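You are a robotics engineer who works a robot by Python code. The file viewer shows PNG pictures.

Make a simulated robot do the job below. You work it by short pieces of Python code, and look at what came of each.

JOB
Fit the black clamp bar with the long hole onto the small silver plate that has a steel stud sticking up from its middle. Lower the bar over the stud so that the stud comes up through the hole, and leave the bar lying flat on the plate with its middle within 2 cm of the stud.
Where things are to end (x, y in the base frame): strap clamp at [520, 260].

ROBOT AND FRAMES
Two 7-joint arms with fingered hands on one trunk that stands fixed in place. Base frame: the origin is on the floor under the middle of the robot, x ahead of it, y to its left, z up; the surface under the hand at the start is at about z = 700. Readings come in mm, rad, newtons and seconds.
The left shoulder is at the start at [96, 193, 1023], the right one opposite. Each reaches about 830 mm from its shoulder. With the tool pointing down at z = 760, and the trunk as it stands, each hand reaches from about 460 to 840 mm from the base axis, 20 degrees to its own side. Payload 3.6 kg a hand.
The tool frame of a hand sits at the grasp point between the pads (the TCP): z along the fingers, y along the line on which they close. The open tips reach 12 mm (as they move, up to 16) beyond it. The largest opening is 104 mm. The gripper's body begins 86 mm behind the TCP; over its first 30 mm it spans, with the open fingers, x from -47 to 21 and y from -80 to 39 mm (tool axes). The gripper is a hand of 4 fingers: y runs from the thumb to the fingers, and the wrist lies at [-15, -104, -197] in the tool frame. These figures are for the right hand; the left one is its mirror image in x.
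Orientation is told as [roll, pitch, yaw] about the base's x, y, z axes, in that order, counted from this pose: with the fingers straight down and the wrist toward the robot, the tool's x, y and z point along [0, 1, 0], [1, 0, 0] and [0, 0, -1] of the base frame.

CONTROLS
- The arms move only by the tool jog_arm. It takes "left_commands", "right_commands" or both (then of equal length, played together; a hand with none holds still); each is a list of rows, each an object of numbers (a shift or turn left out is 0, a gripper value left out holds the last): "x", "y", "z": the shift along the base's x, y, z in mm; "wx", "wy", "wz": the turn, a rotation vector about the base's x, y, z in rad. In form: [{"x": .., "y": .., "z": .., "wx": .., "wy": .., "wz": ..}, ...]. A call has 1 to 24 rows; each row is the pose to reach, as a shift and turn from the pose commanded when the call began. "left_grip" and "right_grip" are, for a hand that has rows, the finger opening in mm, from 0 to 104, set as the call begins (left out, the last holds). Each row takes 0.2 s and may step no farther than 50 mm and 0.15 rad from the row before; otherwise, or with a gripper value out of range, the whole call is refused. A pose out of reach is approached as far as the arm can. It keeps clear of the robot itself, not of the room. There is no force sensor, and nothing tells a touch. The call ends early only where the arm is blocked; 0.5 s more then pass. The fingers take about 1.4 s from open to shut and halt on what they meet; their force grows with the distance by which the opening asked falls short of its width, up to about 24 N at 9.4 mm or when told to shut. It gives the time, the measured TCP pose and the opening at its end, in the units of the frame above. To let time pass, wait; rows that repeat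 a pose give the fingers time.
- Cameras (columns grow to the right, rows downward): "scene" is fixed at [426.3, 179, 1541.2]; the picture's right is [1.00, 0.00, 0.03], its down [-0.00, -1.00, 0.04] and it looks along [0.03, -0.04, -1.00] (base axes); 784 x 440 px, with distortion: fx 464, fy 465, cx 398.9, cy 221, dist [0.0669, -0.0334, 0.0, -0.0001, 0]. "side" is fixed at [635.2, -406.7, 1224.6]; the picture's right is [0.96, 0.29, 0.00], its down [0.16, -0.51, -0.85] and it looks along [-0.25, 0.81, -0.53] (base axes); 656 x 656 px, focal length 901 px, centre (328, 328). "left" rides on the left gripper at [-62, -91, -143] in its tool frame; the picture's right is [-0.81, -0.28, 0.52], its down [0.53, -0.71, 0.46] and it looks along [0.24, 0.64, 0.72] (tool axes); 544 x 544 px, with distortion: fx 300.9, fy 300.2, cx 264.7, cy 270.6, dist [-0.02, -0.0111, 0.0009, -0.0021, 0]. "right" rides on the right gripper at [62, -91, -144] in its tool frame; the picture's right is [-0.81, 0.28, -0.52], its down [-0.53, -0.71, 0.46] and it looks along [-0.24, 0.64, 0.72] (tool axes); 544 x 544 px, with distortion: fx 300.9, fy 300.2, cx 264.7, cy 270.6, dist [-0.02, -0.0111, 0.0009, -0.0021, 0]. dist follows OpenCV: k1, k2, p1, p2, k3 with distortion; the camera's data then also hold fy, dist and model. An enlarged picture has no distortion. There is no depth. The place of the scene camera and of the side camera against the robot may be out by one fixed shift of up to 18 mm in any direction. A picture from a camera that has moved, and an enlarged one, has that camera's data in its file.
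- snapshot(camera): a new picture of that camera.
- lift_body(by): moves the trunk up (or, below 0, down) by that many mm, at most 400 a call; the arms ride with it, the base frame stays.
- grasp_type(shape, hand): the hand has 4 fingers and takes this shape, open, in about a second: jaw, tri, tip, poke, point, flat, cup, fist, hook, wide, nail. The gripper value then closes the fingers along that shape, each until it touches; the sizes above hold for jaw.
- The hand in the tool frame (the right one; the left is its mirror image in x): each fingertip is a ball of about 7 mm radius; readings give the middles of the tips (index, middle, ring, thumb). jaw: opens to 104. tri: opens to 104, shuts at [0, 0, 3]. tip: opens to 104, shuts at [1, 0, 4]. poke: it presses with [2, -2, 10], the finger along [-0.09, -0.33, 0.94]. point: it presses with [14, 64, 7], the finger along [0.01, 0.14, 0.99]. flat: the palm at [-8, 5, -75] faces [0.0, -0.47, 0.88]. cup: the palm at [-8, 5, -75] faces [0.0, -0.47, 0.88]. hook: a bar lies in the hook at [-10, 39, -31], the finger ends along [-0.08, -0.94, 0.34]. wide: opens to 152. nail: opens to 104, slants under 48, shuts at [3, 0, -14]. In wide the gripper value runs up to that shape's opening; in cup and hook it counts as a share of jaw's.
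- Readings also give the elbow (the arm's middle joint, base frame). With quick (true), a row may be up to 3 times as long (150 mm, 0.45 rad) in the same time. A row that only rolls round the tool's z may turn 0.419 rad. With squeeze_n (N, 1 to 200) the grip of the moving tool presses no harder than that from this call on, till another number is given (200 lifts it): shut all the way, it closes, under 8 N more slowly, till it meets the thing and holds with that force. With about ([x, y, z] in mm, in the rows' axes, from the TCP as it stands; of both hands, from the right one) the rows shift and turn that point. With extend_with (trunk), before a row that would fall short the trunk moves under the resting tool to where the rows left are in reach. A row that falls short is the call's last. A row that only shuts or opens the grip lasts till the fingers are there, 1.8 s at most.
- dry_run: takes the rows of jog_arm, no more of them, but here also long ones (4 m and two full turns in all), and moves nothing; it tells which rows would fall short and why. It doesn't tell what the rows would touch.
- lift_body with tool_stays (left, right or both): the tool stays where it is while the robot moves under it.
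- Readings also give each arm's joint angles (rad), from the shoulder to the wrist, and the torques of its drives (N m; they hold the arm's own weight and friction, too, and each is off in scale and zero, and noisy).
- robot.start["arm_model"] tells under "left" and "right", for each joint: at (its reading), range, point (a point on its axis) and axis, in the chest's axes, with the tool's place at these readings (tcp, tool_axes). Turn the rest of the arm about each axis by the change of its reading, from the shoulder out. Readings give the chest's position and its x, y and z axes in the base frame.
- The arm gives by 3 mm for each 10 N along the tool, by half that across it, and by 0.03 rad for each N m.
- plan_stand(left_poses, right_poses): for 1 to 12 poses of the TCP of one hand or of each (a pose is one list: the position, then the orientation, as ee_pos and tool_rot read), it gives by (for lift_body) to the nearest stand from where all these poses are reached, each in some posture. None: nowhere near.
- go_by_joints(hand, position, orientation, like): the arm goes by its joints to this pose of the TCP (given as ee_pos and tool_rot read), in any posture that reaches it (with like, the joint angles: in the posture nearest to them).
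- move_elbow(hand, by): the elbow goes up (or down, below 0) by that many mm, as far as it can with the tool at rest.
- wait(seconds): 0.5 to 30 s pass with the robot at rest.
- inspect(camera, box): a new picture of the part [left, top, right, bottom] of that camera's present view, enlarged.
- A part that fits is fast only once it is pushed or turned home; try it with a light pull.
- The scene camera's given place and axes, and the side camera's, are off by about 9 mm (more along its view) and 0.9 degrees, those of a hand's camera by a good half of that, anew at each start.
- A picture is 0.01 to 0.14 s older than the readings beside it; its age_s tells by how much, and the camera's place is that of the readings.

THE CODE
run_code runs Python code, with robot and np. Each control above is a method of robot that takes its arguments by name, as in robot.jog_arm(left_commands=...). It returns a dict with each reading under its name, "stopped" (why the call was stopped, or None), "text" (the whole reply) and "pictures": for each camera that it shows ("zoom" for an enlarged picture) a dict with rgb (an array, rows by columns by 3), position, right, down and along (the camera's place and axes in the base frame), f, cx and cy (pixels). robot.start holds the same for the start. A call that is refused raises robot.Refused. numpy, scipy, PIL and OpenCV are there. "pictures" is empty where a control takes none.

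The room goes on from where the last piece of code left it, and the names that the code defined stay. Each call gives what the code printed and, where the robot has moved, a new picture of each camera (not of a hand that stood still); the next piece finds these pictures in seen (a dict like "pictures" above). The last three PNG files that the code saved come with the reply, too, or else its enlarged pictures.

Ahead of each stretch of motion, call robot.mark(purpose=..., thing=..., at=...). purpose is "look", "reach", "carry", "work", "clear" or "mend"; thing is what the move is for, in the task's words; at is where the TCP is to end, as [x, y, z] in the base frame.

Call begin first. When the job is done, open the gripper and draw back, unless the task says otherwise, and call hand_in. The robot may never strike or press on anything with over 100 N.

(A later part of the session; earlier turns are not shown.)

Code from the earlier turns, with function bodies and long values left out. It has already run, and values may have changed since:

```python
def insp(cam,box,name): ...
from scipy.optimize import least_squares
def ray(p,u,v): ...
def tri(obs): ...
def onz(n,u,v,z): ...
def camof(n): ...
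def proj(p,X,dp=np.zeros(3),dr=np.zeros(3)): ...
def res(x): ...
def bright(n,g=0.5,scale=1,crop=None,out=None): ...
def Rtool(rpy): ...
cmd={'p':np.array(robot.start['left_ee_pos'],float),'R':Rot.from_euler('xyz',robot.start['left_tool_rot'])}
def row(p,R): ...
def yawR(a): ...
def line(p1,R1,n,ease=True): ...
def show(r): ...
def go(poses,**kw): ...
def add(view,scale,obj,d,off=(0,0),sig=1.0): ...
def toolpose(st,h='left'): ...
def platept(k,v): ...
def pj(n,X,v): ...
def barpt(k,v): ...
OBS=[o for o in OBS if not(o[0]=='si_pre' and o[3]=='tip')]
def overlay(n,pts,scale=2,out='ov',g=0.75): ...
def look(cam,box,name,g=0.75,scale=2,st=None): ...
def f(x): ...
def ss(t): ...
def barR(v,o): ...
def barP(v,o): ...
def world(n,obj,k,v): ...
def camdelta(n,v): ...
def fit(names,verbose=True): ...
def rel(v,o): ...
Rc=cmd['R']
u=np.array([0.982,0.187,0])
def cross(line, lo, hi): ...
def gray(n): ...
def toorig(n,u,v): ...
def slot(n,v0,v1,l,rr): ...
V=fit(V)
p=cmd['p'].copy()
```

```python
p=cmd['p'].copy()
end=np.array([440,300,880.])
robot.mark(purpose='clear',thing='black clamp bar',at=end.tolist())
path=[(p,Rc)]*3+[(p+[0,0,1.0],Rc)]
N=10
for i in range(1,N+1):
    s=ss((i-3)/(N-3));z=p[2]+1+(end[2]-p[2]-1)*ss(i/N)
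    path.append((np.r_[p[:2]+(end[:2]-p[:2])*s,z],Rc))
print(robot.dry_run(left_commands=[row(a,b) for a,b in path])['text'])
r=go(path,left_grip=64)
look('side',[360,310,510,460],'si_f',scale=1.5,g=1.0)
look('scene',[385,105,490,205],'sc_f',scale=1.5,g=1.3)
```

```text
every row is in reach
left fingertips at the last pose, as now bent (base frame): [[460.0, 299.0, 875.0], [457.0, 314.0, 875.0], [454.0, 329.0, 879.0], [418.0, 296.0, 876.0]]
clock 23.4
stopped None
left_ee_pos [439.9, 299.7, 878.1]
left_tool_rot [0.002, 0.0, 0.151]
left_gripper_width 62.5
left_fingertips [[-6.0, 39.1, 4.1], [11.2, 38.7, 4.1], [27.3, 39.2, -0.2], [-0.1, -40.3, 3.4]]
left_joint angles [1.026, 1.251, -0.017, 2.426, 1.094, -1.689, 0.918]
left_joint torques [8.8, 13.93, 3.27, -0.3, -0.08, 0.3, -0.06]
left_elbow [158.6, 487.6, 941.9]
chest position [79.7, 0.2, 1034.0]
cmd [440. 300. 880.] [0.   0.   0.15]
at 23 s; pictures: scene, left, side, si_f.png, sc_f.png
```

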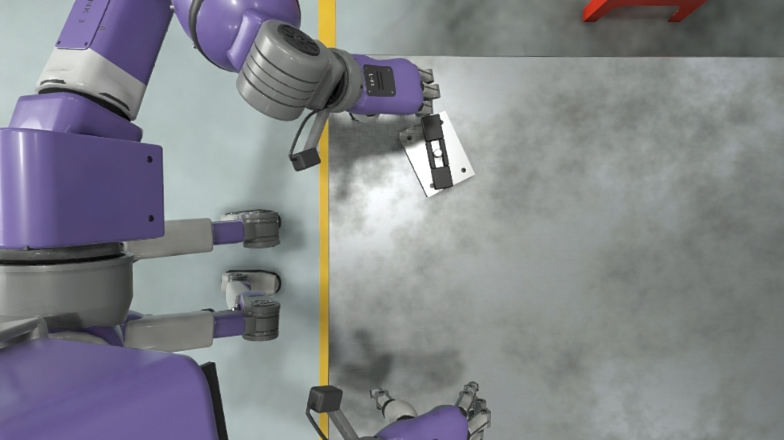

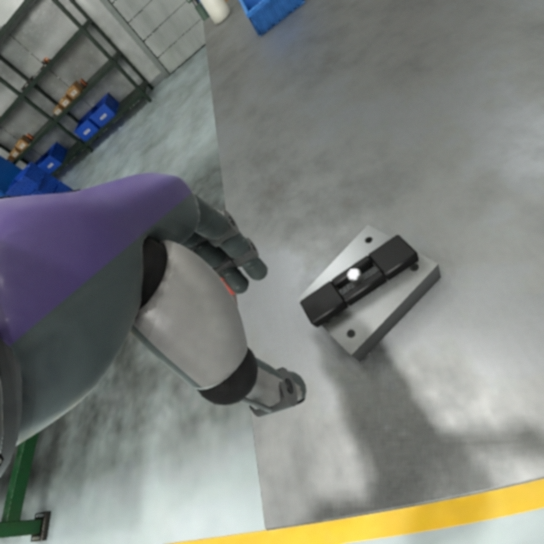

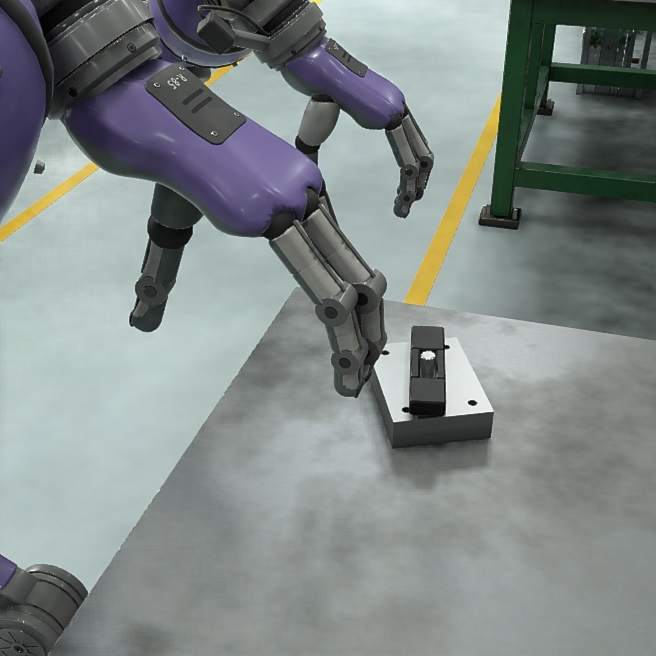

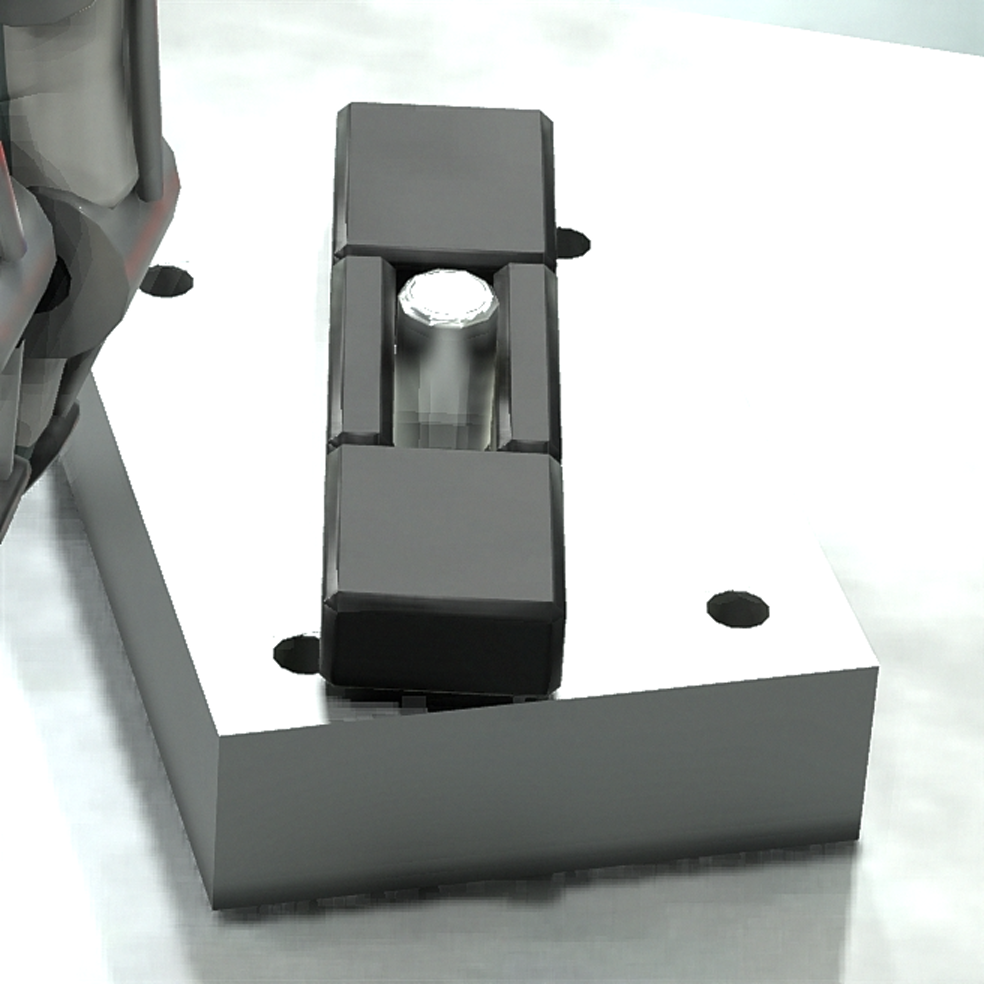

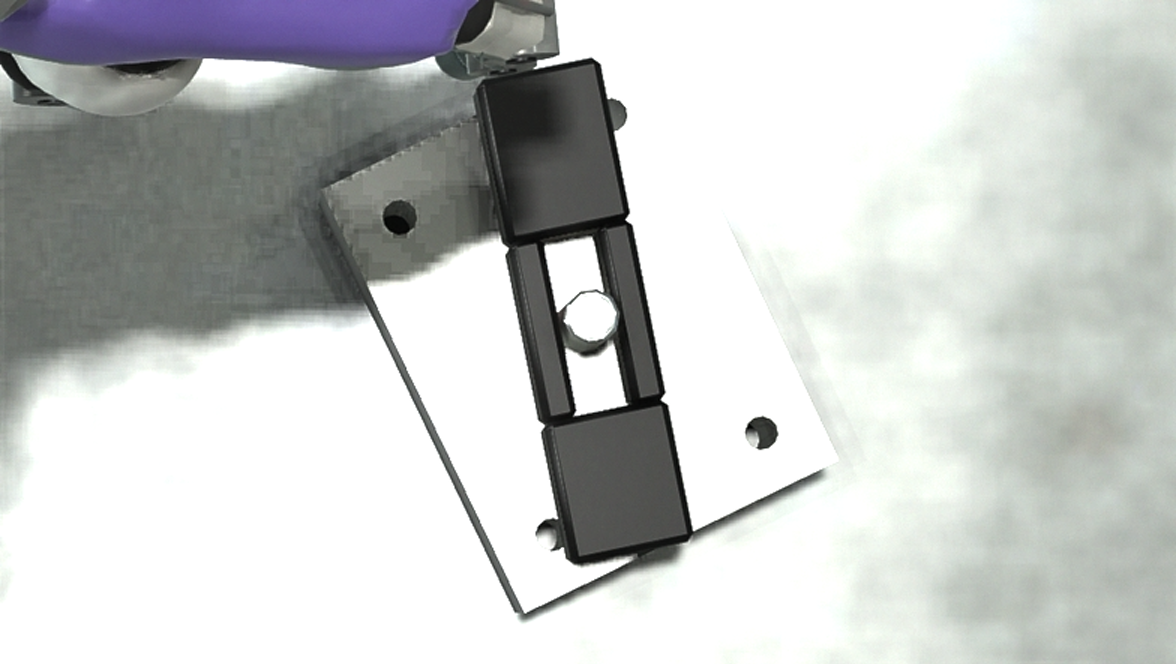

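```python
look('left',[290,215,450,375],'l_f',scale=2,g=0.8)
n0=len(OBS)
add('si_f',1.5,'bar9',{'+a+b':(351,102),'+a-b':(540,110),'+j+b':(346,256),'+j+k':(381,257),'+j-k':(509,263),'+j-b':(544,264),'-j+b':(343,431),'-j+k':(379,433),'-j-k':(512,439),'-j-b':(548,441),'-i+b':(341,445),'-i-b':(549,454),'-a+b':(338,592),'-a-b':(553,601)})
add('sc_f',1.5,'bar9',{'-a+b':(581,556),'-a-b':(685,535),'-i+b':(555,430),'-i-b':(661,407),'+a-b':(593,61),'+a+b':(487,84)},sig=1.5)
ob=OBS[n0:];kk=['bar9'+k for k in ['x','y','z','roll','pitch','yaw']]
def f(x):
    v={**V,**dict(zip(kk,x))};return np.concatenate([(pj(n,world(n,o,k,v),v)-[a,b])/s for n,a,b,o,k,s in ob])
s=least_squares(f,[518,255,731,0,0,1.78]);V.update(dict(zip(kk,s.x)))
print(s.x.round(3),'rms',np.sqrt((s.fun**2).mean()).round(2),'plate top',round(V['zt']+V['PH'],1),'stud top in bar frame',rel(V,'bar9').round(1))
mid=barP(V,'bar9')+barR(V,'bar9').apply([(V['a2']-V['a'])/2,0,0]);print('bar middle',mid.round(1),'to stud',np.hypot(mid[0]-V['px'],mid[1]-V['py']).round(1))
```

```text
[ 5.18082e+02  2.55753e+02  7.31678e+02 -5.00000e-03 -1.00000e-03
  1.78400e+00] rms 0.55 plate top 731.2 stud top in bar frame [ 0.4 -0.1 24.1]
bar middle [517.6 258.2 731.7] to stud 2.1
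at 23 s; pictures: l_f.png
```

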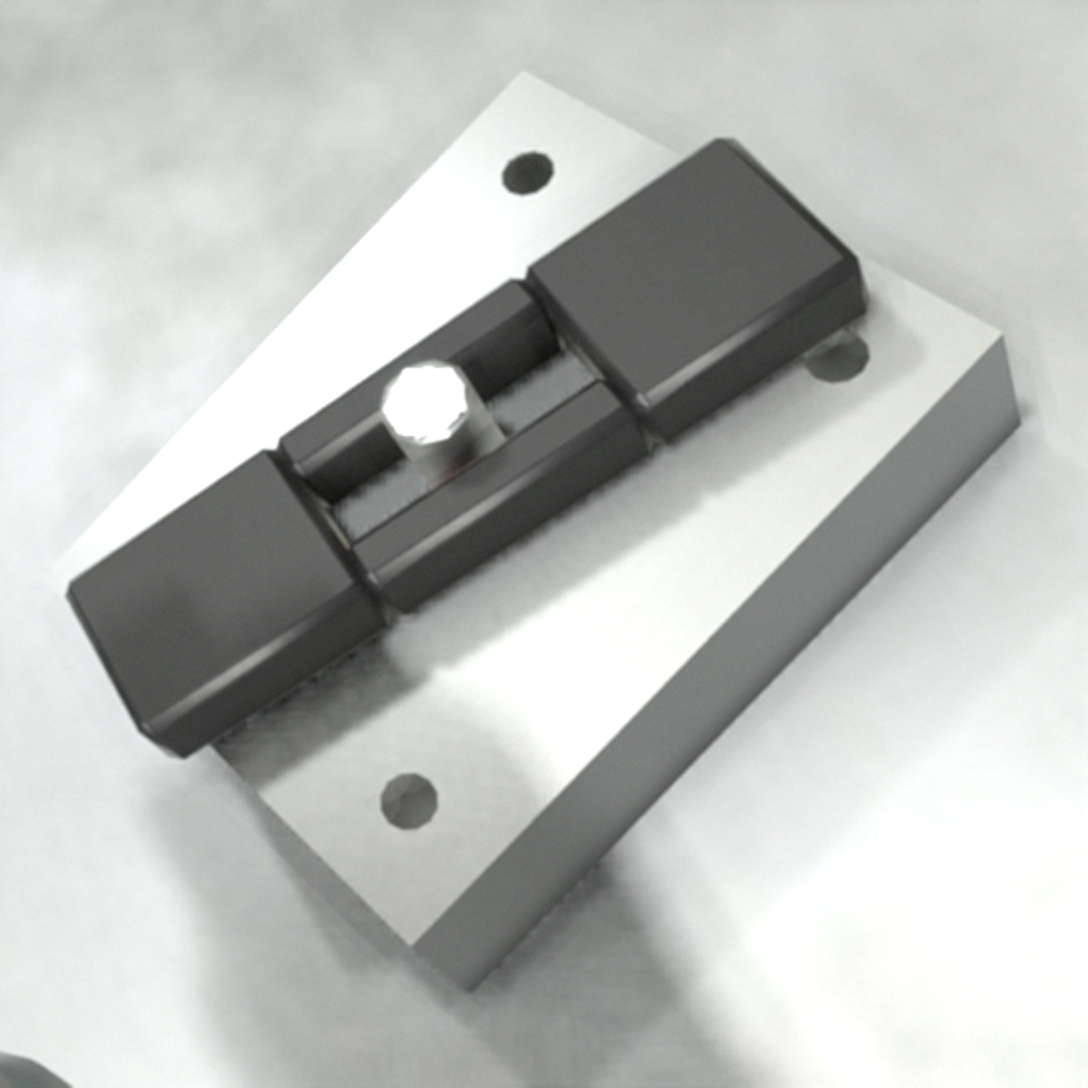

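Request:
hand_in()

```text
Handed in.
```

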